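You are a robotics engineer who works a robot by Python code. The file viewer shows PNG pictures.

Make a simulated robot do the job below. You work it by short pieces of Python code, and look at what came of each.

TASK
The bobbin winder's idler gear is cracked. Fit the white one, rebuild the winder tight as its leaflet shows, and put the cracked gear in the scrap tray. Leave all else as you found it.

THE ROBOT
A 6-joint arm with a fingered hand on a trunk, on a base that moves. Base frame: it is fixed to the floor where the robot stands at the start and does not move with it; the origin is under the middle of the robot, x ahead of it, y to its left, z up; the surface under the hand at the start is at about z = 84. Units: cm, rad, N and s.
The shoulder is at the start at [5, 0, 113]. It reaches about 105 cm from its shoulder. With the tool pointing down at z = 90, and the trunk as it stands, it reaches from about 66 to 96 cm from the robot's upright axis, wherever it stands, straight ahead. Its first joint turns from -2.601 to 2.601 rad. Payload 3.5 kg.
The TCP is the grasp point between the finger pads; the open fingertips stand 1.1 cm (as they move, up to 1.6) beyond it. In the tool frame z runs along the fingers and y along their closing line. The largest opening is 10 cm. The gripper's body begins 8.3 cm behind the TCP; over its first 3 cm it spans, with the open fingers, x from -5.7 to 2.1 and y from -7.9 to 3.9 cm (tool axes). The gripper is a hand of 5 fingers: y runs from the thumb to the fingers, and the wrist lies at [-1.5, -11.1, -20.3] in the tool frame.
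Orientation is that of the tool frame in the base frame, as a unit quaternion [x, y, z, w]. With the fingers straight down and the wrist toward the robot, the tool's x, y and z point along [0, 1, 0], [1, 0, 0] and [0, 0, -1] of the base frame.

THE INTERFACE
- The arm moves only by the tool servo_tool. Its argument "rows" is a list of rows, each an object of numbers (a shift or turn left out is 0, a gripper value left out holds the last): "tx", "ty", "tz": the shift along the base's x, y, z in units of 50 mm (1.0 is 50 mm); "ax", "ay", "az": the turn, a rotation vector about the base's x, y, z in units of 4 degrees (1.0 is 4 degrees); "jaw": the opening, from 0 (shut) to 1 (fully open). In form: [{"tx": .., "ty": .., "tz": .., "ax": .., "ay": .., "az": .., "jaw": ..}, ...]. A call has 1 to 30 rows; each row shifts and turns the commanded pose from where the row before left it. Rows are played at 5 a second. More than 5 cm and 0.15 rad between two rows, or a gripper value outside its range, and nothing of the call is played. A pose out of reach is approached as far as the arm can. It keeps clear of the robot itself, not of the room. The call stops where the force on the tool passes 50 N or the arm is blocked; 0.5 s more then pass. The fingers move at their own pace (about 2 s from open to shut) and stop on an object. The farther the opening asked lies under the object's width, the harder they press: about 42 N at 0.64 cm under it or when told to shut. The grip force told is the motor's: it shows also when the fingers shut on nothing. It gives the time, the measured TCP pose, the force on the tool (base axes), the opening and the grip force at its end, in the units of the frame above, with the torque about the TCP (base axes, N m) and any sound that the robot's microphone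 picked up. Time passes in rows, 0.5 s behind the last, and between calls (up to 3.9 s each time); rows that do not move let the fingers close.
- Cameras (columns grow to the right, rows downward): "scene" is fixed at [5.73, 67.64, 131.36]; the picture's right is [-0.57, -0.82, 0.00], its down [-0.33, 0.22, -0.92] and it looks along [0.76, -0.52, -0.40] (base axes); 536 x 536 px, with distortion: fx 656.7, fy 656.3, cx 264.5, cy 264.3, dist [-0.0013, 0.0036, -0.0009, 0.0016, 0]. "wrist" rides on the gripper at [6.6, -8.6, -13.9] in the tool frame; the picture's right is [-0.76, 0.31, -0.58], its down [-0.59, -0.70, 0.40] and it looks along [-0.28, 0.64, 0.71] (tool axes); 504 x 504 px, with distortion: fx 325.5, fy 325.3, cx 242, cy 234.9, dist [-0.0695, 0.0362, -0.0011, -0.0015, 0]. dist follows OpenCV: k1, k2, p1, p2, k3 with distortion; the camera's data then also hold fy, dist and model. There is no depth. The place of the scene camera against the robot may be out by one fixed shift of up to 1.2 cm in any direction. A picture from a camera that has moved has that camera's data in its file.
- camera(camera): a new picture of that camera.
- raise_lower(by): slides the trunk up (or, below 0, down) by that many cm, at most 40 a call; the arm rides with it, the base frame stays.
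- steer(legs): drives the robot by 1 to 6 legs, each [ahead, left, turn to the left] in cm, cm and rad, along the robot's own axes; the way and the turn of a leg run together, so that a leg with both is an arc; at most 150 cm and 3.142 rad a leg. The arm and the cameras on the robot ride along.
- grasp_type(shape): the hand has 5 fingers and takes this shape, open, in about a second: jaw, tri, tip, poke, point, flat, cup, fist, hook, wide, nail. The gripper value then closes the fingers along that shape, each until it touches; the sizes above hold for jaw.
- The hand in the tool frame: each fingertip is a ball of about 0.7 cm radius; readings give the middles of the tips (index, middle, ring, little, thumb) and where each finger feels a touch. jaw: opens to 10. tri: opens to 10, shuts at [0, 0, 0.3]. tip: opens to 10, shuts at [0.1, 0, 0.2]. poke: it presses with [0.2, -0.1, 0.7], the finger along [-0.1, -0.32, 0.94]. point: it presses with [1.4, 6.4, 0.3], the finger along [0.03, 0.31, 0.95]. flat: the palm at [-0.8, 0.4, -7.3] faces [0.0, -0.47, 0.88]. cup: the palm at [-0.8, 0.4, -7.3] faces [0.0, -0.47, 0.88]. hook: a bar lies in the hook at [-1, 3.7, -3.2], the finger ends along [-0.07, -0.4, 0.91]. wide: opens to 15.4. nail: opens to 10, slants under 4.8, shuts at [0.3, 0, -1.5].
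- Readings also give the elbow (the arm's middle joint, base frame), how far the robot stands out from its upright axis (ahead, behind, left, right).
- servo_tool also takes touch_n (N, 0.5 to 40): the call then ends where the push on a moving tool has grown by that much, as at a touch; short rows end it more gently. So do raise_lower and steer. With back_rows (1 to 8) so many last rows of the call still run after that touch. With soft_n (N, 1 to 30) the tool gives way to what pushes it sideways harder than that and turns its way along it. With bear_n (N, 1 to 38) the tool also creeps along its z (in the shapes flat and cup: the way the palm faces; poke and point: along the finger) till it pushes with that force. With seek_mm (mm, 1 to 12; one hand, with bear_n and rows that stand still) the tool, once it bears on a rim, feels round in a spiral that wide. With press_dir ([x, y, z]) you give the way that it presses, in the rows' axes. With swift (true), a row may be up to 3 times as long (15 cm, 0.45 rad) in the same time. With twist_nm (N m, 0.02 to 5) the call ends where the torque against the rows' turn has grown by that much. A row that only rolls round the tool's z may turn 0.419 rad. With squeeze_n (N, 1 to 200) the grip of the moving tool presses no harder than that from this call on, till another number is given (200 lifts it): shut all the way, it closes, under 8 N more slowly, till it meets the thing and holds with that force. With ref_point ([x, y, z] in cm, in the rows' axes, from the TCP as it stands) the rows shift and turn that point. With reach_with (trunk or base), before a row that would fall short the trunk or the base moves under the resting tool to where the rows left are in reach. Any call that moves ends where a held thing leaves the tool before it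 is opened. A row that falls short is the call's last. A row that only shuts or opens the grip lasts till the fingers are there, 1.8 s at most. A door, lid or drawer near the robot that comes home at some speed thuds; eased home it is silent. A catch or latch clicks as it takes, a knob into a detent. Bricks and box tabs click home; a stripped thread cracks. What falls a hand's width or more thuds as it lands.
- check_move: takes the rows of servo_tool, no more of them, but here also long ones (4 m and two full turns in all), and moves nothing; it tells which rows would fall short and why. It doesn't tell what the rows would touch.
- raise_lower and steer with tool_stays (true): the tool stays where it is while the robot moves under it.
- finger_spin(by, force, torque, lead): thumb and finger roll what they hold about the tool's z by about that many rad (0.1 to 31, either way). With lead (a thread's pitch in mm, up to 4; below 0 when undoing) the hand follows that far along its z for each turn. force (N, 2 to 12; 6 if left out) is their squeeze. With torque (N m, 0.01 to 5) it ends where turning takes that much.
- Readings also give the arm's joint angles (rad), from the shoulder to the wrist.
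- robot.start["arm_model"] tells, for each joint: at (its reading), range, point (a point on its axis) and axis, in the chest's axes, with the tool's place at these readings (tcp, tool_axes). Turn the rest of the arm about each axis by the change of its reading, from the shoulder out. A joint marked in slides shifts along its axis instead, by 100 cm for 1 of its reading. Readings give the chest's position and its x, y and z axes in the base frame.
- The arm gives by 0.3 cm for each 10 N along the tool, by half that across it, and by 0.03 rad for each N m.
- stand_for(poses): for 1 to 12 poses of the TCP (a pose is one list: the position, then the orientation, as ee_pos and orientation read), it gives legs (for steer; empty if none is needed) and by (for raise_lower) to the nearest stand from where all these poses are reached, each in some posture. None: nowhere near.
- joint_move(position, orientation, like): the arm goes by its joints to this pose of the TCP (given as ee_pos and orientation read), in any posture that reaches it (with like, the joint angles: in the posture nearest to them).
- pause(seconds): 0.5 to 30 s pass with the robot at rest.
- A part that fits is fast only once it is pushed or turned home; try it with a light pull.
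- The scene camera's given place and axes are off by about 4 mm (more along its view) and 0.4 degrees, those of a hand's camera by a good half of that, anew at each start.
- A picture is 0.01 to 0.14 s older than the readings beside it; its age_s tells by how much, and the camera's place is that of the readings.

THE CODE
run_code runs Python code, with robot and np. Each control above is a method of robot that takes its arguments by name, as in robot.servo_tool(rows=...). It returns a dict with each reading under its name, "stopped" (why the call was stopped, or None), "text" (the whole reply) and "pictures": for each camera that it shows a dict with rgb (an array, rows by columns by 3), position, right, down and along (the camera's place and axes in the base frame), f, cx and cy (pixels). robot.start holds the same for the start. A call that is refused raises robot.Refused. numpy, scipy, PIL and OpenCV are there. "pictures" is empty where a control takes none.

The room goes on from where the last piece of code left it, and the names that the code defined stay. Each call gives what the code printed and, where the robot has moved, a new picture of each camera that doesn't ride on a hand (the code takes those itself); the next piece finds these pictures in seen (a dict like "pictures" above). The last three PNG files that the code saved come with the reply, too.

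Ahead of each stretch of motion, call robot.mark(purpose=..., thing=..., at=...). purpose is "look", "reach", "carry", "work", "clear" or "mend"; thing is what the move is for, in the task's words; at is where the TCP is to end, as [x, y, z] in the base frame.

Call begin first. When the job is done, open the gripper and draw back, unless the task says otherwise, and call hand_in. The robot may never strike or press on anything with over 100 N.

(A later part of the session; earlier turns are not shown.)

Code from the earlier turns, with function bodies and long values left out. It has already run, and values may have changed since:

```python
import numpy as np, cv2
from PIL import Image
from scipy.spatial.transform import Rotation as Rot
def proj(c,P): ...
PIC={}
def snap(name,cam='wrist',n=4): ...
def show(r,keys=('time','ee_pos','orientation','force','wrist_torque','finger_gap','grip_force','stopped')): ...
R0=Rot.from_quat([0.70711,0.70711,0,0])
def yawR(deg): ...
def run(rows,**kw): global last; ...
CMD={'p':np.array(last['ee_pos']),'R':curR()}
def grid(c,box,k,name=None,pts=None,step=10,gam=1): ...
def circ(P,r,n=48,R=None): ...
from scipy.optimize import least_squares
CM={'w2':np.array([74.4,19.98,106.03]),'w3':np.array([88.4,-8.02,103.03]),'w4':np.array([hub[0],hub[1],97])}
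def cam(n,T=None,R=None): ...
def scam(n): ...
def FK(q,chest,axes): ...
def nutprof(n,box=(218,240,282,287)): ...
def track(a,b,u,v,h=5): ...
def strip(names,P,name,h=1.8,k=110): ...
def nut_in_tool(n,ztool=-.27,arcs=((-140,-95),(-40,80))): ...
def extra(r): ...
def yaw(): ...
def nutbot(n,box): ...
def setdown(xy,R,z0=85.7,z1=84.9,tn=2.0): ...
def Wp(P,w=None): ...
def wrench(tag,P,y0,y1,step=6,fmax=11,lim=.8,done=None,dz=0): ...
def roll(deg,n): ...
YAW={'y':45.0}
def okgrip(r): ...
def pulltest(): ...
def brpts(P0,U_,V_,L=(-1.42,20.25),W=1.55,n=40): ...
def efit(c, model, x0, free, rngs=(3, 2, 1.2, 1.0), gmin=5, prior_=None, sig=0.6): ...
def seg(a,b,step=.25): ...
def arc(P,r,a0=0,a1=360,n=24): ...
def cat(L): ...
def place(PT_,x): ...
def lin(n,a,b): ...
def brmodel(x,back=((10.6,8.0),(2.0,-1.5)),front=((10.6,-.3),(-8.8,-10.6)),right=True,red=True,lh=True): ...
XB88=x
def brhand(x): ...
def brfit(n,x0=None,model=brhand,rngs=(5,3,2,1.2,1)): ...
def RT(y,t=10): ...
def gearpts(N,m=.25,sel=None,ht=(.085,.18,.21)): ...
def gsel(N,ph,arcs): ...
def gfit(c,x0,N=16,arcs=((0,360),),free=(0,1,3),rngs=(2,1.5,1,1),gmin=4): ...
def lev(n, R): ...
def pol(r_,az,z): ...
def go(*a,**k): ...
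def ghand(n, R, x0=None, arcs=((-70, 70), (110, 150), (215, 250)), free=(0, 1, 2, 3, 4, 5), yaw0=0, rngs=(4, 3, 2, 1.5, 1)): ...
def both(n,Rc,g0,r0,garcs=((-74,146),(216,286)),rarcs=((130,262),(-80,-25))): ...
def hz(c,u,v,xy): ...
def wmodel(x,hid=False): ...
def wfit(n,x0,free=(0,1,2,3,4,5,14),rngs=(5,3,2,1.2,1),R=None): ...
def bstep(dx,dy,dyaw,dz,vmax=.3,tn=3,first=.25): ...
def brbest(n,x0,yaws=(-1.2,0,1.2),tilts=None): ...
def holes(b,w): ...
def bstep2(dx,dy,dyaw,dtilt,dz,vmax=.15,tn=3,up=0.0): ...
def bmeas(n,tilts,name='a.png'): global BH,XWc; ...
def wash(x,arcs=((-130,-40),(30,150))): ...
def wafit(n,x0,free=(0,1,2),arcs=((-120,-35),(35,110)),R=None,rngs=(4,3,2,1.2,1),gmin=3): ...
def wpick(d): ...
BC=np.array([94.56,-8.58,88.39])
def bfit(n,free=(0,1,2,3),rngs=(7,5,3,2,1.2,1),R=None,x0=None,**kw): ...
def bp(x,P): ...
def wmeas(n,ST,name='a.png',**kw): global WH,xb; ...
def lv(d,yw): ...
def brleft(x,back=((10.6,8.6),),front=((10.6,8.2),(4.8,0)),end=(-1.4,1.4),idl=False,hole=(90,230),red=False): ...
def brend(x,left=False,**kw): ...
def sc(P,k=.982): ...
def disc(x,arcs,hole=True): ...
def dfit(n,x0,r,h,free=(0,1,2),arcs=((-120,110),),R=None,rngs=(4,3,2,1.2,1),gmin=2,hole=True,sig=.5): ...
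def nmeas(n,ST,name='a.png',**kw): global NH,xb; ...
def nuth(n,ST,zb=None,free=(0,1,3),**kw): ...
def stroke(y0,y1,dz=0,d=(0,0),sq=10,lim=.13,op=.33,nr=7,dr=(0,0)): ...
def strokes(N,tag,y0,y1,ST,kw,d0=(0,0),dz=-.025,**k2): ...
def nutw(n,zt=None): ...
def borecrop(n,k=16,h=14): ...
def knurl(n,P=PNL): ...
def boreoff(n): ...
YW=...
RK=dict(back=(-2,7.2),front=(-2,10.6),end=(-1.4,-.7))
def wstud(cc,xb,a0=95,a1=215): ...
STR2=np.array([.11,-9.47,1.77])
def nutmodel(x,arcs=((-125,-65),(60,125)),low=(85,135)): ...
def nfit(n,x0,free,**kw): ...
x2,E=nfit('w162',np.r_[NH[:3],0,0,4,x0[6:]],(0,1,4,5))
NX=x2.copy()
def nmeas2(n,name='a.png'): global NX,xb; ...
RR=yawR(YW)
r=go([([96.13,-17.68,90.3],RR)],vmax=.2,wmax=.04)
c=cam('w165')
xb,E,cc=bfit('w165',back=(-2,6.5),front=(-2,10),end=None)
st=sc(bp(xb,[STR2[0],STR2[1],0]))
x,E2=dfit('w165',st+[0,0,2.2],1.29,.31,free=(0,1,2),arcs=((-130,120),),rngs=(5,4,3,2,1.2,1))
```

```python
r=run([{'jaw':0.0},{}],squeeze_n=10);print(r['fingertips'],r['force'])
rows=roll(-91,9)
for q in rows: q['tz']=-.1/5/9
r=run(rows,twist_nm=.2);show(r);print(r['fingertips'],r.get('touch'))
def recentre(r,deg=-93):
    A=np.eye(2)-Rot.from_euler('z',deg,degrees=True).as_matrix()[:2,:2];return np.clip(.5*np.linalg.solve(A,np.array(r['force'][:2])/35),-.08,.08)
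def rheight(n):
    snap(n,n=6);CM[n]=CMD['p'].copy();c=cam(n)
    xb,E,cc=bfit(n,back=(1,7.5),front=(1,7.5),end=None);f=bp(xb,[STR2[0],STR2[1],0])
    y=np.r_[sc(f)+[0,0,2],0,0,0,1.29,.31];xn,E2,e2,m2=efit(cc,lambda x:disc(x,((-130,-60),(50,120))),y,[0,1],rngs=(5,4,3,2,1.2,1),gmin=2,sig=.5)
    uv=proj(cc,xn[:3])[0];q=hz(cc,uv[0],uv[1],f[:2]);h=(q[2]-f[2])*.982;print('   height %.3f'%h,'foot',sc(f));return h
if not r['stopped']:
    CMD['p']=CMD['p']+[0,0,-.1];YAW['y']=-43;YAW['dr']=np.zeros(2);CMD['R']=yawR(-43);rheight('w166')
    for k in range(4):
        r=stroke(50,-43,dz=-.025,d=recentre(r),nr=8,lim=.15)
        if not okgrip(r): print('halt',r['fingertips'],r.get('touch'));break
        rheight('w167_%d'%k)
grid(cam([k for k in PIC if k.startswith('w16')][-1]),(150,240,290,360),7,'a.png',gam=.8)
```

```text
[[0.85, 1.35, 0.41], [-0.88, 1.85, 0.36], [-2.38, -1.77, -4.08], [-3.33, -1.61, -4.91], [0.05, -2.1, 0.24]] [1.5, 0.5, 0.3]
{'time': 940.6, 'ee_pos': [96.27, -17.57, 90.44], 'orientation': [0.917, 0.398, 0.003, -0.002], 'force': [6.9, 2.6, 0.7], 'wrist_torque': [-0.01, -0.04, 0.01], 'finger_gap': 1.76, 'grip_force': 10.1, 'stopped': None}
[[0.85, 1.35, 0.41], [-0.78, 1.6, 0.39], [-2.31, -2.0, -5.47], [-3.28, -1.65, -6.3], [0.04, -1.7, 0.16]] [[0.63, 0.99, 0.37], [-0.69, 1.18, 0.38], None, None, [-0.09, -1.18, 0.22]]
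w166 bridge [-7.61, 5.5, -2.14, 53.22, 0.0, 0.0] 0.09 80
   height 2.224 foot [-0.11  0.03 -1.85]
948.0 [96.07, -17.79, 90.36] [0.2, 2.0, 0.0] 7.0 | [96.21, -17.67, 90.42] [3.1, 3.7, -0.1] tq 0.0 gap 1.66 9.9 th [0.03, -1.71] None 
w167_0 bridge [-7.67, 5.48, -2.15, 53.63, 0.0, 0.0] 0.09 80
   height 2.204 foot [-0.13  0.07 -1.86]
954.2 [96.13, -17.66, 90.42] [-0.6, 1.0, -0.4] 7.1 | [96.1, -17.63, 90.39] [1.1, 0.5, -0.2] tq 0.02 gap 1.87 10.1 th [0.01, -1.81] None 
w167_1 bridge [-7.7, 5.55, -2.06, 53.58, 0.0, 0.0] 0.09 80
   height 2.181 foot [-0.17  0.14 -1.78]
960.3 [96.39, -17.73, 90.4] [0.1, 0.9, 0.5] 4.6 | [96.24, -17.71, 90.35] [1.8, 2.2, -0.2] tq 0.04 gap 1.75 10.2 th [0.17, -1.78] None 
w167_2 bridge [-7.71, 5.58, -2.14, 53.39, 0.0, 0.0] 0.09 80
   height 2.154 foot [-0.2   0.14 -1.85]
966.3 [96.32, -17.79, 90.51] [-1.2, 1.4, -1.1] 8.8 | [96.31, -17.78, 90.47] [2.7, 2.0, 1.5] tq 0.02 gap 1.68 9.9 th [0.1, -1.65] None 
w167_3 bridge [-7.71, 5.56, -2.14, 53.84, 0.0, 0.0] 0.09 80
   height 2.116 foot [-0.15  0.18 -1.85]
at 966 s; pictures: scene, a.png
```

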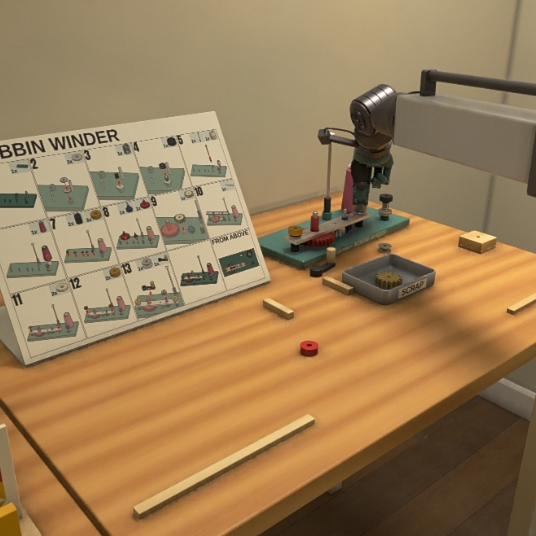

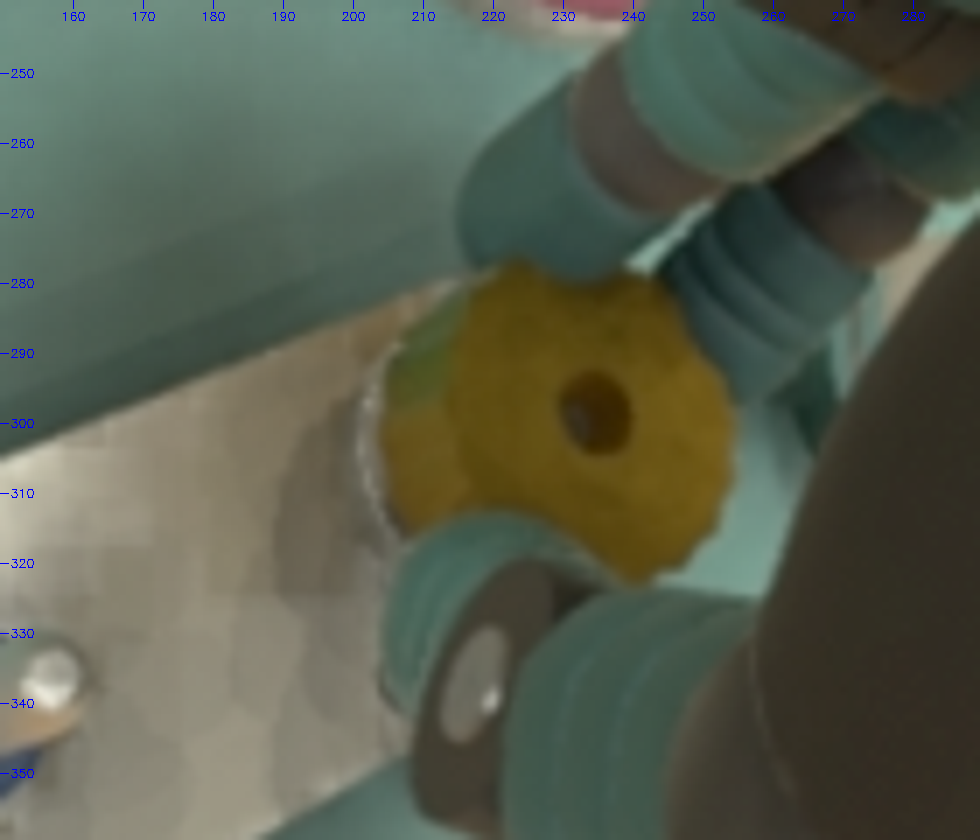

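```python
for k in range(8):
    r=stroke(50,-43,dz=-.035,d=recentre(r),nr=8,lim=.15)
    if not okgrip(r): print('halt',r['fingertips'],r.get('touch'));break
    h=rheight('w168_%d'%k)
print(CMD['p'])
grid(cam([k for k in PIC if k.startswith('w16')][-1]),(150,240,290,360),7,'a.png',gam=.8)
```

```text
972.4 [96.25, -17.75, 90.52] [0.7, 0.5, 0.4] 4.6 | [96.24, -17.81, 90.37] [1.4, -0.5, 0.3] tq 0.03 gap 2.06 7.5 th [0.0, -1.8] None 
w168_0 bridge [-7.72, 5.58, -2.06, 53.64, 0.0, 0.0] 0.1 80
   height 2.107 foot [-0.18  0.17 -1.78]
978.5 [96.37, -17.72, 90.3] [0.8, 1.8, 0.1] 5.4 | [96.41, -17.76, 90.3] [1.2, 0.5, 0.1] tq 0.01 gap 1.99 9.7 th [0.04, -1.83] None 
w168_1 bridge [-7.76, 5.5, -1.99, 53.71, 0.0, 0.0] 0.1 80
   height 2.081 foot [-0.21  0.1  -1.7 ]
984.7 [96.26, -17.65, 90.19] [-1.2, 0.9, 0.5] 7.0 | [96.34, -17.72, 90.18] [0.7, 0.5, 0.8] tq 0.06 gap 1.98 10.1 th [-0.03, -1.76] None 
w168_2 bridge [-7.76, 5.56, -1.9, 53.75, 0.0, 0.0] 0.1 80
   height 2.060 foot [-0.21  0.17 -1.62]
991.0 [96.24, -17.71, 90.23] [0.5, 0.8, 0.1] 9.8 | [96.35, -17.72, 90.25] [0.5, 0.1, 0.4] tq -0.03 gap 1.76 9.5 th [0.05, -1.83] None 
w168_3 bridge [-7.76, 5.57, -1.89, 53.54, 0.0, 0.0] 0.1 80
   height 2.032 foot [-0.23  0.15 -1.61]
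997.2 [96.4, -17.7, 90.21] [0.3, -0.4, -0.1] 4.5 | [96.39, -17.82, 90.0] [-0.8, 0.5, 0.5] tq 0.05 gap 1.93 6.8 th [0.01, -1.85] None 
w168_4 bridge [-7.74, 5.56, -1.8, 53.78, 0.0, 0.0] 0.09 80
   height 2.011 foot [-0.18  0.17 -1.52]
1003.8 [96.11, -17.78, 89.98] [0.3, 1.3, -0.2] 6.4 | [96.32, -17.72, 90.14] [0.5, -0.4, 0.0] tq 0.03 gap 1.91 9.8 th [0.03, -1.74] None 
w168_5 bridge [-7.72, 5.48, -1.76, 53.68, 0.0, 0.0] 0.05 80
   height 1.988 foot [-0.17  0.08 -1.49]
1010.6 [96.26, -17.73, 90.14] [-3.4, -0.6, 0.1] 10.1 | [96.29, -17.79, 89.95] [-0.6, 2.7, 2.4] tq 0.0 gap 2.01 9.9 th [-0.22, -1.72] None 
w168_6 bridge [-7.69, 5.52, -1.71, 53.63, 0.0, 0.0] 0.09 80
   height 1.950 foot [-0.15  0.11 -1.43]
1016.7 [96.35, -17.69, 89.96] [0.5, 0.1, 0.3] 0.0 | [96.3, -17.74, 89.95] [0.7, -0.9, -0.5] tq 0.03 gap 1.83 6.8 th [-0.1, -1.76] None 
w168_7 bridge [-7.81, 5.52, -1.66, 53.82, 0.0, 0.0] 0.1 80
   height 1.951 foot [-0.25  0.13 -1.39]
[ 96.36 -17.7   89.82]
at 1017 s; pictures: scene, a.png
```

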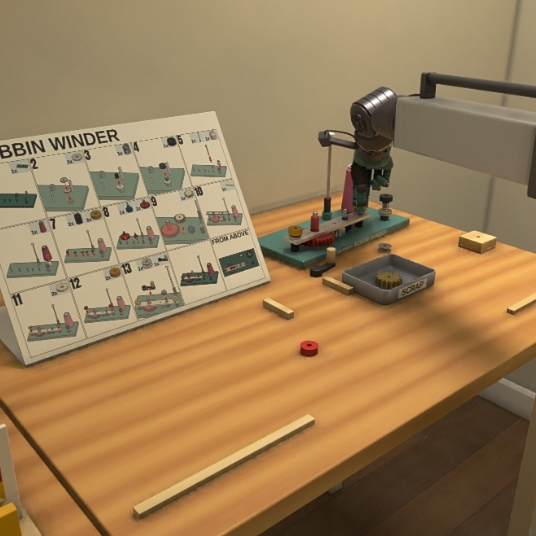

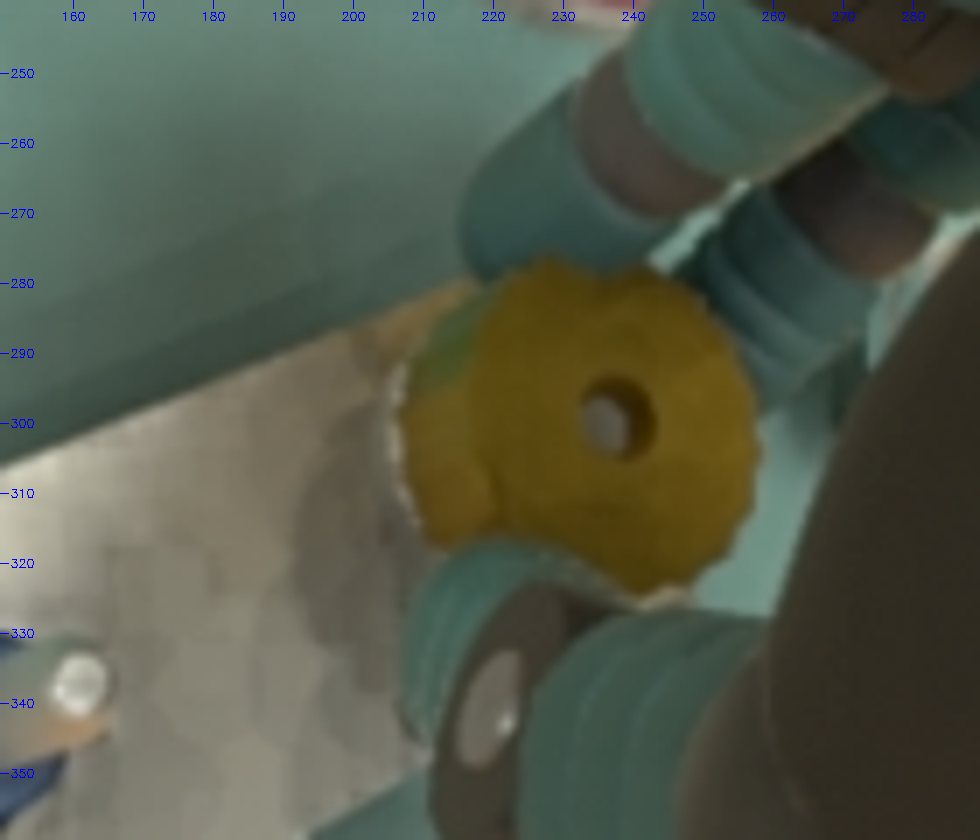

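```python
for k in range(4):
    r=stroke(50,-43,dz=0,d=recentre(r)+(np.array([-.06,0]) if k==0 else 0),nr=12,lim=.14)
    if not okgrip(r): print('halt',yaw(),r['fingertips'],r.get('touch'),r['wrist_torque']);break
    h=rheight('w169_%d'%k)
snap('w170',n=6);CM['w170']=CMD['p'].copy();W_,q=nutw('w170',90.22);print(boreoff('w170'))
grid(cam('w170'),(150,240,290,360),7,'a.png',gam=.8)
```

```text
1024.0 [96.21, -17.69, 89.99] [-0.2, 1.6, -0.2] 6.5 | [96.26, -17.73, 89.9] [1.9, 3.4, -0.2] tq 0.06 gap 1.92 9.8 th [-0.11, -1.77] None 
w169_0 bridge [-7.71, 5.51, -1.64, 53.77, 0.0, 0.0] 0.1 80
   height 1.923 foot [-0.15  0.12 -1.37]
1030.9 [96.31, -17.74, 89.91] [-0.2, -0.2, 0.8] 7.3 | [96.24, -18.02, 90.04] [-0.6, -2.1, 0.4] tq 0.08 gap 1.58 10.1 th [-0.17, -1.68] stopped in row 10: the torque grew by the amount asked; the commanded pose is now the measured one 
halt -20.36316834233164 [[0.89, 1.47, 0.38], [-0.86, 1.36, 0.28], [-2.32, -2.03, -5.42], [-3.15, -1.72, -6.3], [-0.17, -1.68, 0.24]] [[0.68, 1.03, 0.37], [-0.67, 0.98, 0.36], None, None, [-0.05, -1.26, 0.23]] [0.0, 0.01, 0.08]
w170 T [ 96.24 -18.    89.99] cmd [ 96.24 -18.    89.99] nut lev [0.01 0.17 0.23] world [ 96.31 -17.85  90.22]
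(np.float64(0.6), np.float64(-5.5), np.float64(4.6), np.float64(12.5))
at 1031 s; pictures: scene, a.png
```

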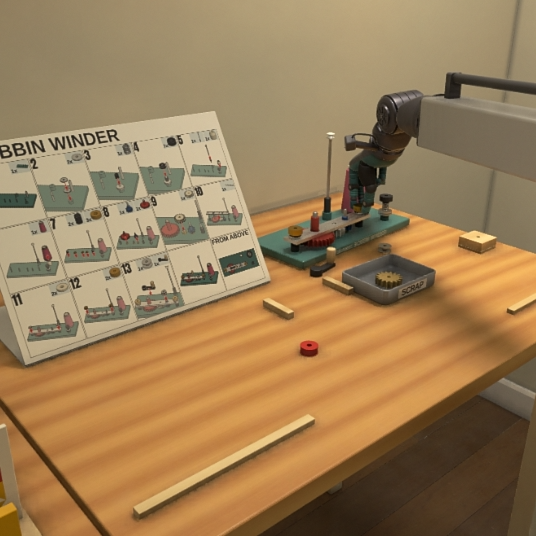

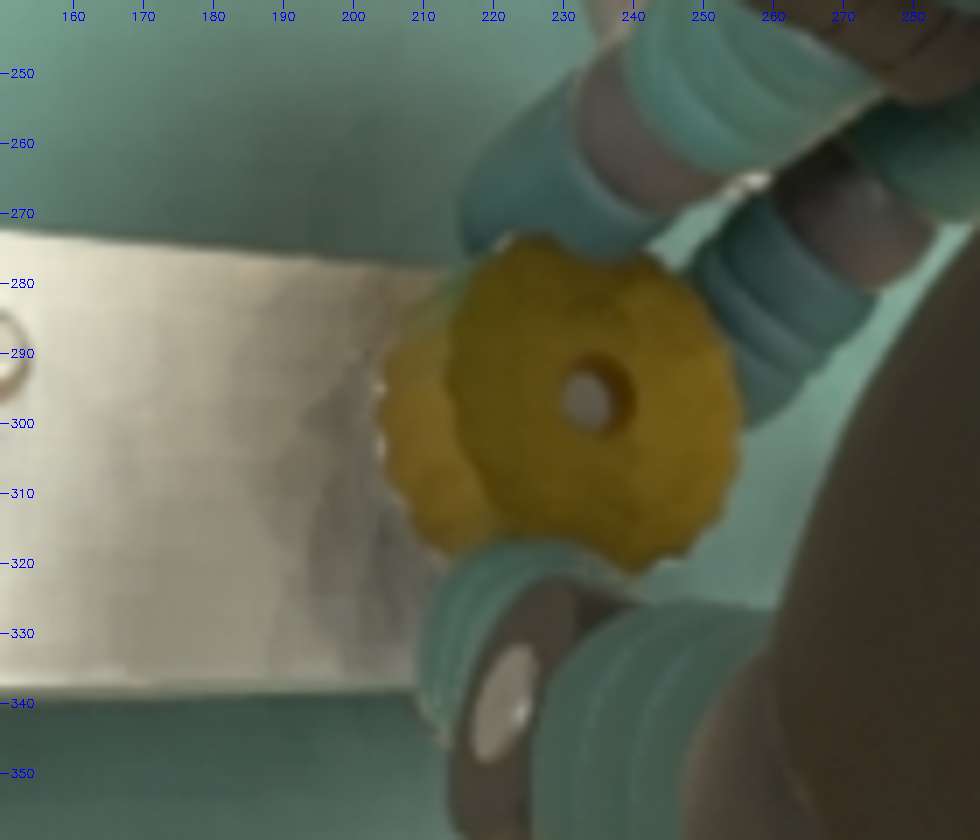

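```python
r=go([([96.24,-17.92,89.97],yawR(-45))],wmax=.09,ease=False,twist_nm=.16);print(r['fingertips'],yaw())
YAW['y']=-45 if not r['stopped'] else yaw();YAW['dr']=np.zeros(2)
d=np.array([96.27,-17.72,89.85])-CMD['p']
r=stroke(50,38,dz=d[2],d=d[:2],nr=3,lim=.25);print(r['fingertips'],r.get('touch'),r['wrist_torque'])
snap('w171',n=6);CM['w171']=CMD['p'].copy();W_,q=nutw('w171',90.2)
PNR=np.array([W_[0],W_[1],90.2])
if okgrip(r) and r['touch'][1] is not None:
    r=run([{'jaw':0.0},{},{}],squeeze_n=200);show(r);print(r['fingertips'])
    names,tq=wrench('w172',PNR,38,-46,step=6,done=lambda tq:tq[-1]>=.44 or (len(tq)>1 and (tq[-1]+tq[-2])/2>=.415))
    for n in names: print(n,knurl(n,PNR))
    print(boreoff(names[-1]))
    grid(cam(names[-1]),(170,240,300,360),7,'b.png',gam=.8)
```

```text
{'time': 1032.2, 'ee_pos': [96.2, -17.98, 90.04], 'orientation': [0.925, 0.381, 0.0, -0.001], 'force': [-3.7, -2.4, 0.4], 'wrist_torque': [0.01, 0.03, 0.21], 'finger_gap': 1.72, 'grip_force': 9.6, 'stopped': None}
touch: [[0.6, 1.07, 0.36], [-0.53, 1.06, 0.36], -, -, [-0.13, -1.3, 0.19]]
[[0.89, 1.47, 0.38], [-0.91, 1.25, 0.34], [-2.32, -2.03, -5.42], [-3.15, -1.72, -6.3], [-0.36, -1.7, 0.17]] -45.227253490159605
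1038.5 [96.24, -17.49, 89.74] [0.8, 0.7, 1.4] 4.1 | [96.2, -17.49, 89.76] [1.7, 2.1, -0.5] tq 0.07 gap 1.63 10.2 th [-0.25, -1.98] None 
[[0.96, 1.23, 0.31], [-0.77, 1.44, 0.34], [-2.3, -2.01, -5.29], [-3.24, -1.75, -6.16], [-0.25, -1.98, 0.26]] [[0.64, 0.84, 0.22], [-0.69, 1.15, 0.43], None, None, [-0.26, -1.21, 0.25]] [-0.02, 0.02, 0.07]
w171 T [ 96.22 -17.48  89.8 ] cmd [ 96.27 -17.72  89.85] nut lev [-0.09 -0.2   0.4 ] world [ 96.27 -17.7   90.2 ]
{'time': 1039.3, 'ee_pos': [96.07, -17.54, 89.88], 'orientation': [0.44, 0.898, 0.002, 0.001], 'force': [-1.6, 2.5, -0.1], 'wrist_torque': [0.03, -0.04, 0.08], 'finger_gap': 1.02, 'grip_force': 41.6, 'stopped': None}
[[0.91, 1.1, 0.32], [-0.96, 1.55, 0.4], [-2.31, -1.91, -5.42], [-3.18, -1.69, -6.16], [0.01, -1.67, 0.25]]
touch: [[0.6, 0.97, 0.31], [-0.67, 1.07, 0.34], -, -, [-0.17, -1.22, 0.2]]
32 [ 96.16 -17.54  89.8 ] tq 0.13 F [ 3.43 -1.18  0.8 ] nut [-0.19  0.01] lag -0.09 g 42.0 [[0.91, 1.1], [-0.91, 1.35], [-0.28, -1.54]] None 
touch: [[0.58, 0.83, 0.37], [-0.74, 1.11, 0.35], -, -, [-0.4, -1.19, 0.13]]
26 [ 96.22 -17.57  89.73] tq 0.17 F [ 4.28 -1.26  0.22] nut [-0.13 -0.01] lag -0.26 g 41.4 [[0.97, 0.97], [-0.91, 1.35], [-0.39, -1.62]] None 
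touch: [[0.7, 0.84, 0.3], [-0.73, 1.1, 0.28], -, -, [-0.27, -1.12, 0.15]]
20 [ 96.17 -17.58  89.68] tq 0.26 F [ 2.23 -1.74  0.11] nut [-0.15  0.05] lag -0.24 g 41.9 [[1.0, 0.96], [-0.91, 1.35], [-0.39, -1.62]] None 
touch: [[0.67, 0.84, 0.31], [-0.71, 1.18, 0.32], -, -, [-0.31, -1.18, 0.21]]
14 [ 96.31 -17.51  89.73] tq 0.25 F [ 3.62 -2.49 -0.49] nut [-0.17 -0.08] lag -0.21 g 41.8 [[1.0, 0.96], [-0.91, 1.35], [-0.38, -1.58]] None 
touch: [[0.75, 0.84, 0.3], [-0.65, 1.1, 0.31], -, -, [-0.16, -1.23, 0.2]]
8 [ 96.26 -17.52  89.73] tq 0.27 F [ 1.1   0.06 -0.4 ] nut [-0.18 -0.01] lag -0.20 g 41.7 [[1.0, 0.96], [-0.91, 1.35], [-0.38, -1.58]] None 
touch: [[0.68, 0.91, 0.27], [-0.72, 1.14, 0.29], -, -, [-0.13, -1.17, 0.23]]
2 [ 96.31 -17.61  89.76] tq 0.29 F [-1.09 -0.14 -0.8 ] nut [-0.09 -0.04] lag -0.19 g 42.0 [[0.96, 1.14], [-0.91, 1.35], [-0.28, -1.58]] None 
touch: [[0.74, 0.93, 0.19], [-0.72, 1.1, 0.25], -, -, [-0.08, -1.29, 0.19]]
-4 [ 96.33 -17.57  89.77] tq 0.32 F [0.52 0.27 2.5 ] nut [-0.13 -0.05] lag -0.15 g 42.1 [[0.96, 1.14], [-0.91, 1.35], [-0.28, -1.58]] None 
touch: [[0.71, 0.92, 0.3], [-0.76, 1.06, 0.28], -, -, [-0.08, -1.22, 0.23]]
-10 [ 96.34 -17.56  89.71] tq 0.3 F [-1.23  0.52  0.1 ] nut [-0.14 -0.04] lag -0.14 g 41.8 [[0.96, 1.14], [-0.91, 1.35], [-0.28, -1.58]] None 
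touch: [[0.73, 0.93, 0.25], [-0.66, 1.12, 0.32], -, -, [-0.14, -1.24, 0.28]]
-16 [ 96.29 -17.61  89.7 ] tq 0.35 F [-0.19  0.78 -0.4 ] nut [-0.09  0.01] lag -0.19 g 42.2 [[0.96, 1.14], [-0.91, 1.35], [-0.28, -1.58]] None 
touch: [[0.76, 0.86, 0.3], [-0.71, 1.11, 0.25], -, -, [-0.29, -1.1, 0.18]]
-22 [ 96.26 -17.62  89.78] tq 0.37 F [ 1.62  1.61 -0.19] nut [-0.07  0.04] lag -0.21 g 42.1 [[0.96, 1.14], [-0.91, 1.35], [-0.28, -1.58]] None 
touch: [[0.71, 0.85, 0.31], [-0.72, 1.1, 0.24], -, -, [-0.27, -1.27, 0.14]]
-28 [ 96.3  -17.61  89.74] tq 0.42 F [0.65 1.24 0.41] nut [-0.09  0.03] lag -0.19 g 42.2 [[0.97, 0.97], [-0.91, 1.35], [-0.28, -1.64]] None 
touch: [[0.72, 0.85, 0.33], [-0.74, 1.13, 0.33], -, -, [-0.21, -1.19, 0.15]]
-34 [ 96.3  -17.65  89.75] tq 0.41 F [4.58 2.   0.29] nut [-0.05  0.01] lag -0.23 g 42.2 [[1.04, 1.1], [-0.91, 1.35], [-0.28, -1.64]] None 
w172_1 (np.float64(31.7), np.float64(-9.4), np.float64(2.3), np.float64(0.007))
w172_2 (np.float64(25.8), np.float64(-2.3), np.float64(3.6), np.float64(0.011))
w172_3 (np.float64(20.0), np.float64(-1.7), np.float64(18.3), np.float64(0.018))
w172_4 (np.float64(14.1), np.float64(-2.5), np.float64(11.6), np.float64(0.015))
w172_5 (np.float64(8.1), np.float64(-2.6), np.float64(5.5), np.float64(0.018))
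w172_6 (np.float64(2.3), np.float64(-3.8), np.float64(18.5), np.float64(0.011))
w172_7 (np.float64(-3.8), np.float64(-3.6), np.float64(12.6), np.float64(0.012))
w172_8 (np.float64(-10.0), np.float64(-2.2), np.float64(7.9), np.float64(0.016))
w172_9 (np.float64(-15.7), np.float64(-2.2), np.float64(2.1), np.float64(0.02))
w172_10 (np.float64(-21.9), np.float64(-0.1), np.float64(18.1), np.float64(0.023))
w172_11 (np.float64(-27.8), np.float64(-0.1), np.float64(12.1), np.float64(0.02))
w172_12 (np.float64(-33.6), np.float64(1.4), np.float64(7.7), np.float64(0.029))
(np.float64(1.0), np.float64(-5.2), np.float64(4.8), np.float64(12.8))
at 1047 s; pictures: scene, b.png
```

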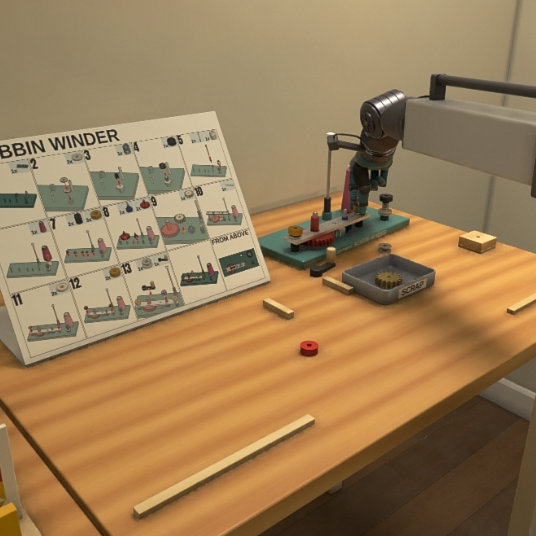

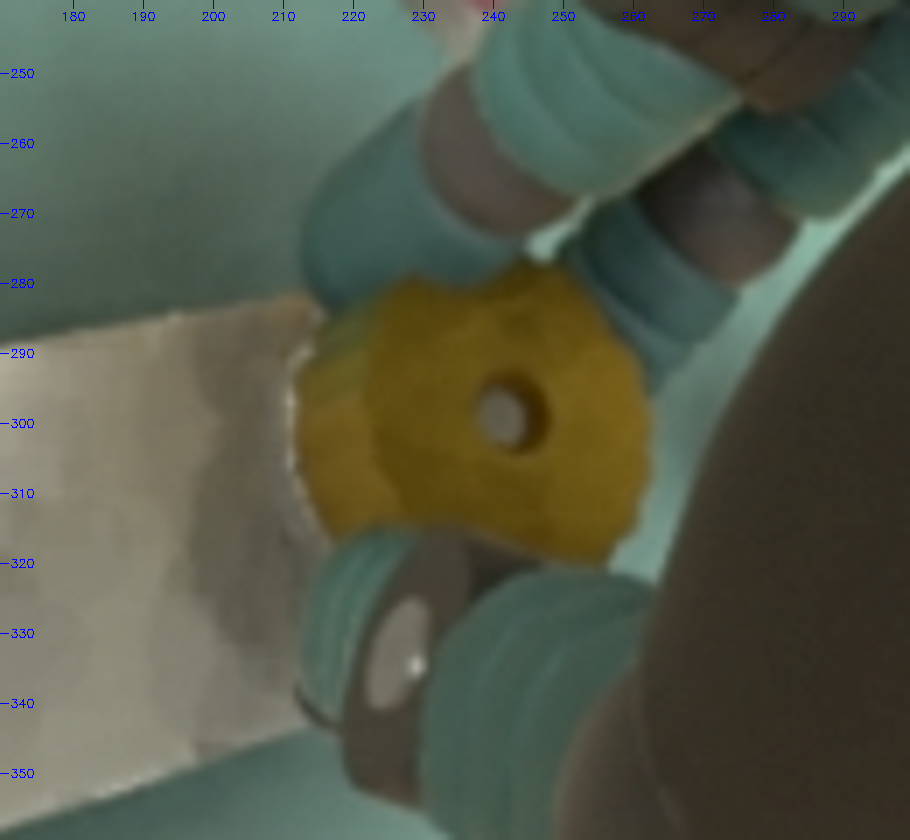

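```python
robot.mark(purpose='clear',thing='right thumb nut',at=[94.5,-17,93])
r=go([(CMD['p'],yawR(-27))],ease=False,wmax=.07,quiet=True)
r=run([{'jaw':.34},{},{}],squeeze_n=10);show(r);print(r['fingertips'],r.get('touch'))
snap('w173',n=12);CM['w173']=CMD['p'].copy();print(boreoff('w173'),boreoff('w58'))
Image.fromarray(np.hstack([borecrop(n,16) for n in ['w58','w173']])).save('a.png')
r=go([(CMD['p']+[0,0,2.2],CMD['R']),([94.8,-17.2,93],yawR(-18))],vmax=1.2)
snap('w174',n=8);CM['w174']=CMD['p'].copy()
robot.mark(purpose='reach',thing='bobbin',at=[87,-15.5,85.25])
r=go([([89.5,-16,91.5],yawR(0)),([87,-15.5,88.5],yawR(5)),([86.95,-15.5,87.2],yawR(5))],vmax=2.5)
snap('w175',n=8);CM['w175']=CMD['p'].copy();c=cam('w175');print(c['T']);cc=cam('w175',np.zeros(3),R0)
x,E=dfit('w175',[0,0,85.3-c['T'][2]],1.3,.31,free=(0,1,6,7),arcs=((-140,120),),rngs=(7,5,3,2,1.2,1))
a=grid(cc,(170,265,260,355),6,pts=[(E,)],gam=.7);b=grid(cam('w16'),(190,255,280,345),6,gam=.7);Image.fromarray(np.hstack([a,b])).save('b.png')
print(PIC['w14']['tips'],PIC['w15']['tips'],PIC['w16']['tips'])
a=grid(cam('w13'),(170,265,260,355),6,gam=.7);b=grid(cam('w14'),(190,255,280,345),6,gam=.7);Image.fromarray(np.hstack([a,b])).save('c.png')
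```

```text
touch: [[0.76, 0.9, 0.3], [-0.7, 0.98, 0.32], -, -, [0.04, -1.18, 0.17]]
{'time': 1050.0, 'ee_pos': [96.14, -17.59, 89.75], 'orientation': [0.854, 0.52, -0.002, 0.0], 'force': [0.4, 0.7, -0.2], 'wrist_torque': [0.04, 0.02, -0.01], 'finger_gap': 3.59, 'grip_force': 0.1, 'stopped': None}
[[0.98, 2.37, 0.4], [-0.85, 2.38, 0.34], [-2.4, -1.6, -4.12], [-3.32, -1.63, -4.89], [-0.03, -2.59, 0.39]] None
(np.float64(0.9), np.float64(-4.8), np.float64(4.6), np.float64(12.8)) (np.float64(1.2), np.float64(-4.6), np.float64(4.6), np.float64(12.6))
{'time': 1051.4, 'ee_pos': [94.77, -17.07, 92.94], 'orientation': [0.812, 0.584, -0.003, 0.0], 'force': [-0.3, 0.9, -0.6], 'wrist_torque': [-0.02, -0.04, 0.0], 'finger_gap': 3.59, 'grip_force': 0.1, 'stopped': None}
{'time': 1053.0, 'ee_pos': [86.71, -15.41, 87.35], 'orientation': [0.678, 0.735, 0.0, 0.003], 'force': [-0.1, 1.1, -0.5], 'wrist_torque': [-0.03, -0.05, -0.02], 'finger_gap': 3.59, 'grip_force': 0.0, 'stopped': None}
[ 86.83 -15.42  87.24]
w175 disc [-0.029, -0.43, -1.941, 0.0, 0.0, 0.0, 1.265, 0.337] 0.1 67
[[0.96, 1.41, 0.28], [-0.8, 1.6, 0.4], [-2.3, -2.01, -5.36], [-3.22, -1.72, -6.2], [0.1, -1.66, 0.31]] [[0.7, 1.32, 0.4], [-1.05, 1.43, 0.39], [-2.3, -1.93, -5.48], [-3.18, -1.7, -6.34], [0.1, -1.66, 0.31]] [[0.81, 1.32, 0.29], [-1.05, 1.43, 0.39], [-2.3, -1.93, -5.48], [-3.18, -1.7, -6.34], [0.08, -1.73, 0.17]]
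at 1053 s; pictures: scene, a.png, b.png, c.png
```

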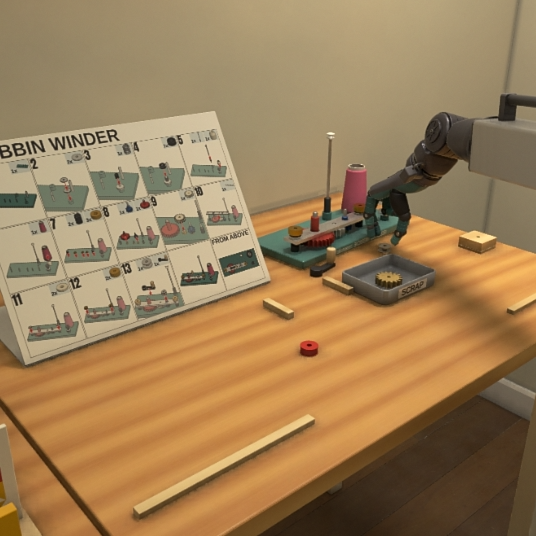

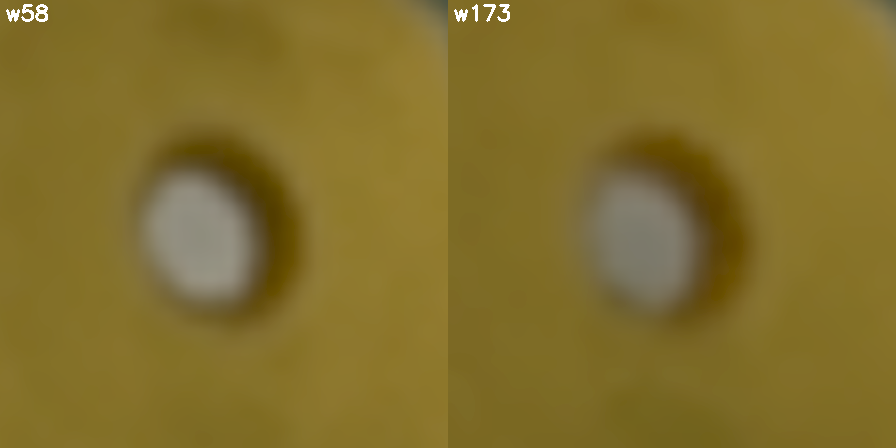

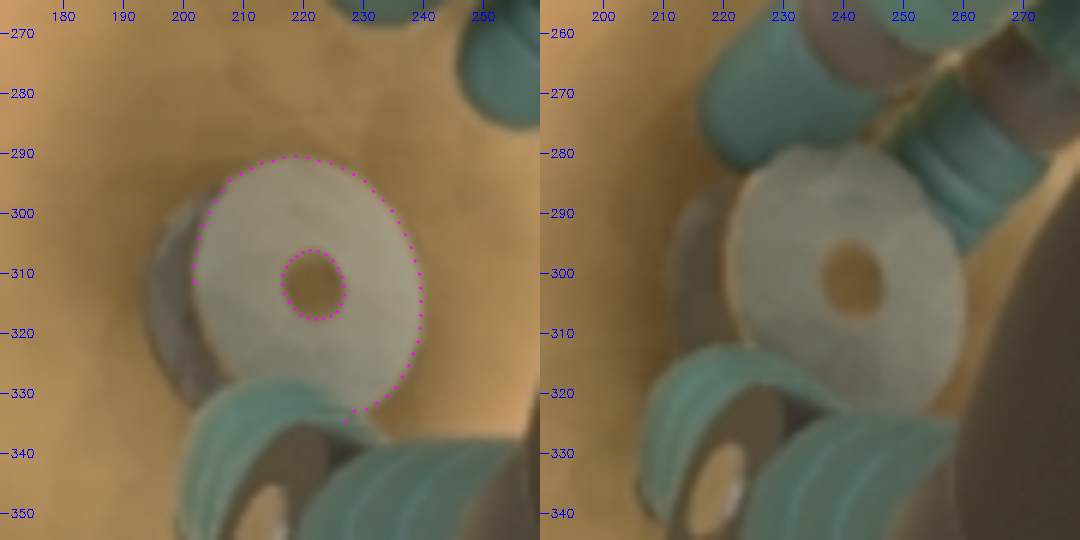

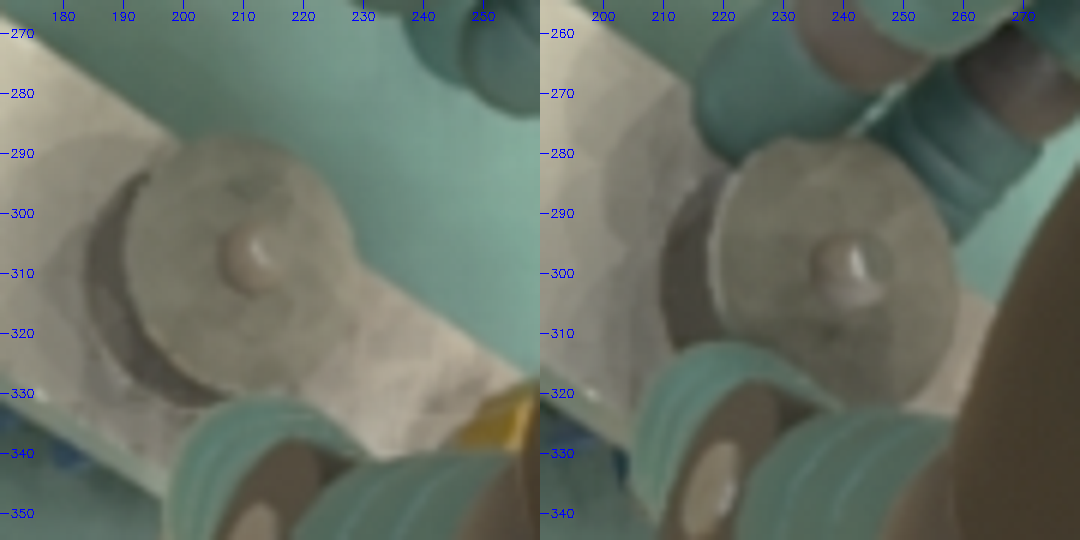

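```python
print([k for k in PIC][40:150])
snap('s90','scene',n=24)
S=[k for k in PIC if k.startswith('s') and k[1:].isdigit() and 40<=int(k[1:])<=70]
ims=[]
for k in S+['s90']:
    im=grid(scam(k),(345,195,375,222),6,gam=.7,step=100);cv2.putText(im,k,(3,14),0,.5,(255,255,255),1);ims.append(im)
while len(ims)%6: ims.append(ims[0]*0)
Image.fromarray(np.vstack([np.hstack(ims[i:i+6]) for i in range(0,len(ims),6)])).save('a.png')
```

```text
['s24', 'w25', 'w26', 'w27', 's27', 'w28', 'w29', 'w30', 's30', 'w31', 's31', 'w32', 'w33', 'w34', 'w35_9', 'w35_14', 'w35_19', 'w35_24', 'w36', 'w37', 'w38', 's38', 'w39', 's39', 'w40', 'w41', 'w41_1', 'w41_2', 'w41_3', 'w41_4', 'w41_5', 'w41_6', 'w42', 'w43', 's43', 'w44', 's44', 'w45', 's45', 'w46', 's46', 'w47', 'w48', 's48', 'w49', 'w50', 's50', 's51_0', 'w51_0', 'w52', 'w53', 'w54', 'w55', 's55', 'w56', 'w57', 's57', 'w58', 'w59', 'w59_1', 'w59_2', 'w59_3', 'w59_4', 'w59_5', 'w59_6', 'w59_7', 'w59_8', 'w60_1', 'w60_2', 'w61', 's61', 'w62', 'w63', 'w64', 's64', 'w65', 's65', 'w66', 'w67', 'w68', 'w69', 's69', 'w70', 's70', 'w71', 's71', 'w72', 'w73', 'w74', 'w75', 's75', 'w76', 's76', 'w77', 'w78', 'w79', 'w80', 'w81', 's77', 'w82', 'w83', 'w84', 'w85', 'w86', 'w87', 'w88', 'w89', 'w90', 'w91', 'w92']
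at 1053 s; pictures: a.png
```

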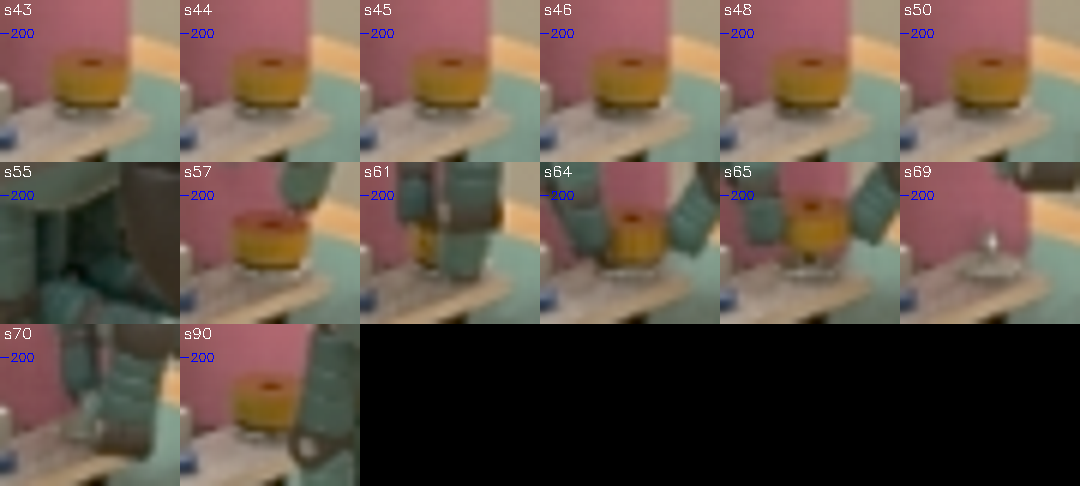

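```python
def borec(k,u0=359.8,v0=204.9):
    im=PIC[k]['rgb'].astype(float);g=im[...,0]+im[...,1];U_,V_=np.meshgrid(np.arange(356,365),np.arange(203,208));z=g[203:208,356:365]
    def f(x): return (x[0]+x[1]*(V_-205)+x[2]*(U_-360)-x[3]*np.exp(-((U_-x[4])/x[6])**2/2-((V_-x[5])/x[7])**2/2)-z).ravel()
    o=least_squares(f,[z.mean(),0,0,60,u0,v0,1.2,.5]);return np.round(o.x[3:],2)
for k in ['s45','s46','s48','s50','s57','s90']: print(k,borec(k))
for n in ['w58','w59']+['w59_%d'%i for i in range(1,9)]+['w60_1','w60_2','w61','w62','w63']:
    print(n,[float(v) for v in knurl(n,np.array([96.2,-17.68,90.2]))],PIC[n]['tips'][0][:2],PIC[n]['tips'][1][:2],PIC[n]['tips'][4][:2],[float(v) for v in boreoff(n)])
for n in ['w172_9','w172_10','w172_11','w172_12','w173']: print(n,[float(v) for v in boreoff(n)])
```

```text
s45 [ 75.98 359.88 204.93   1.45   0.55]
s46 [ 76.45 359.9  204.92   1.44   0.54]
s48 [ 77.61 359.88 204.93   1.39   0.52]
s50 [ 77.86 359.88 204.93   1.37   0.52]
s57 [ 58.15 360.02 205.1    2.     0.72]
s90 [368.83 359.68 204.57   1.17   0.24]
w58 [-24.9, -4.3, 10.8, 0.02] [0.8, 2.45] [-0.87, 2.44] [-0.06, -2.42] [1.2, -4.6, 4.6, 12.6]
w59 [-24.8, -3.5, 11.7, 0.019] [1.19, 1.3] [-1.05, 1.7] [-0.2, -1.21] [1.1, -4.9, 4.4, 12.7]
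w59_1 [-19.1, -8.9, 12.0, 0.014] [0.95, 1.49] [-1.05, 1.7] [0.04, -1.21] [1.0, -4.7, 4.5, 12.6]
w59_2 [-13.1, 4.1, 11.0, 0.015] [1.06, 1.55] [-1.03, 1.61] [0.15, -1.2] [0.9, -4.7, 4.5, 12.6]
w59_3 [-7.2, -2.4, 10.4, 0.02] [1.09, 1.62] [-1.15, 1.47] [0.47, -1.14] [1.2, -5.2, 4.7, 12.6]
w59_4 [-1.0, -8.9, 10.1, 0.011] [1.03, 1.63] [-1.17, 1.25] [0.48, -1.19] [0.8, -5.1, 4.6, 12.6]
w59_5 [4.8, 7.2, 11.9, 0.021] [0.91, 1.71] [-1.17, 1.25] [0.61, -1.13] [0.9, -4.9, 4.8, 12.6]
w59_6 [10.3, 4.1, 14.4, 0.016] [0.91, 1.71] [-1.07, 1.23] [0.66, -1.19] [1.2, -4.8, 4.6, 12.6]
w59_7 [16.4, 2.9, 19.3, 0.024] [0.91, 1.71] [-1.06, 1.34] [0.62, -1.23] [1.0, -4.7, 4.8, 12.6]
w59_8 [22.6, 4.5, 7.1, 0.023] [0.91, 1.71] [-1.06, 1.34] [0.62, -1.23] [0.9, -4.8, 4.8, 12.6]
w60_1 [28.2, 5.1, 13.2, 0.009] [1.0, 1.56] [-1.06, 1.34] [0.45, -1.25] [0.8, -5.0, 4.9, 12.6]
w60_2 [35.0, -2.8, 12.2, 0.01] [0.73, 0.42] [-0.92, 1.64] [-2.16, -0.83] [0.9, -4.6, 4.3, 12.8]
w61 [-35.0, 5.0, 10.1, 0.021] [0.97, 2.41] [-0.83, 2.22] [0.04, -2.41] [1.2, -4.9, 4.5, 12.3]
w62 [-35.0, 4.6, 9.7, 0.026] [0.9, 1.64] [-0.68, 1.68] [-0.04, -1.6] [0.9, -5.1, 4.7, 12.6]
w63 [45.2, -1.4, 3.8, 0.015] [0.95, 1.3] [-0.87, 1.61] [0.02, -1.72] [0.8, -5.0, 4.5, 12.5]
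w172_9 [0.8, -5.5, 4.7, 12.8]
w172_10 [1.0, -5.1, 4.6, 12.8]
w172_11 [0.8, -5.4, 4.7, 12.8]
w172_12 [1.0, -5.2, 4.8, 12.8]
w173 [0.9, -4.8, 4.6, 12.8]
at 1053 s; pictures: none, as the robot has not moved
```

```python
YW=5;RR=yawR(YW)
p=CMD['p']+lv([-.08,-.36,-1.98],YW)
r=go([(p+[0,0,.9],RR),(p,RR)],vmax=.45,touch_n=2.2)
r=run([{'jaw':0.0},{},{}],squeeze_n=15);show(r);print(r['fingertips'],r.get('touch'),r.get('mean force'))
snap('w176',n=8);CM['w176']=CMD['p'].copy();c=cam('w176');print(c['T']);cc=cam('w176',np.zeros(3),R0)
BB,E=dfit('w176',[.0,0,85.3-c['T'][2]],1.265,.337,free=(0,1,2),arcs=((-130,-60),(50,125)),rngs=(6,4,3,2,1.2,1));a=grid(cc,(195,255,275,335),7,pts=[(E,)],gam=.7)
Image.fromarray(a).save('a.png')
if okgrip(r) and r['touch'][1] is not None:
    robot.mark(purpose='carry',thing='bobbin',at=[95.4,-13.1,90.0])
    YW=10;RR=yawR(YW);P=np.array([95.35,-13.1,93.0])
    r=go([(CMD['p']+[0,0,3],yawR(5)),([89.5,-14.8,92.5],yawR(8)),([94.3,-13.4,93.6],RR),(P,RR)],vmax=2.0)
    snap('w177',n=8);CM['w177']=CMD['p'].copy();c=cam('w177');print(c['T'],r['fingertips'])
    BB2,E2=dfit('w177',BB[:3],1.265,.337,free=(0,1,4,5),arcs=((-130,-60),(50,125)))
    grid(c,(40,150,320,400),4,'b.png',pts=[(E2,)],gam=.8)
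```

```text
{'time': 1054.7, 'ee_pos': [86.8, -16.0, 85.13], 'orientation': [0.678, 0.735, 0.0, 0.003], 'force': [1.2, 0.1, 1.3], 'wrist_torque': [-0.02, 0.03, 0.02], 'finger_gap': 3.59, 'grip_force': 0.0, 'stopped': None}
touch: [-, -, -, -, [0.43, -2.75, 1.12]]
{'time': 1056.4, 'ee_pos': [86.78, -15.99, 85.1], 'orientation': [0.678, 0.735, -0.001, 0.002], 'force': [0.8, -0.1, 0.3], 'wrist_torque': [0.0, 0.01, 0.0], 'finger_gap': 1.97, 'grip_force': 14.3, 'stopped': None}
[[0.85, 1.42, 0.4], [-0.81, 1.59, 0.27], [-2.32, -1.76, -4.37], [-3.25, -1.65, -5.36], [0.05, -1.62, 0.13]] [[0.6, 1.0, 0.33], [-0.81, 1.04, 0.26], None, None, [-0.05, -1.12, 0.21]] [-0.11, -0.29, 1.26]
[ 86.83 -15.86  85.17]
w176 disc [-0.173, 0.061, 0.38, 0.0, 0.0, 0.0, 1.265, 0.337] 0.31 40
{'time': 1058.7, 'ee_pos': [95.25, -13.11, 92.84], 'orientation': [0.646, 0.764, -0.002, -0.001], 'force': [0.3, -0.1, -0.3], 'wrist_torque': [0.03, 0.0, 0.02], 'finger_gap': 1.74, 'grip_force': 14.6, 'stopped': None}
touch: [[0.66, 0.92, 0.23], [-0.89, 1.08, 0.39], -, -, [-0.15, -1.1, 0.2]]
[ 95.34 -13.09  92.93] [[0.84, 1.3, 0.33], [-0.96, 1.54, 0.42], [-2.35, -1.88, -5.46], [-3.23, -1.73, -6.27], [-0.02, -1.65, 0.19]]
w177 disc [-0.239, -0.02, 0.38, 0.0, -2.742, 1.777, 1.265, 0.337] 0.2 44
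at 1059 s; pictures: scene, a.png, b.png
```

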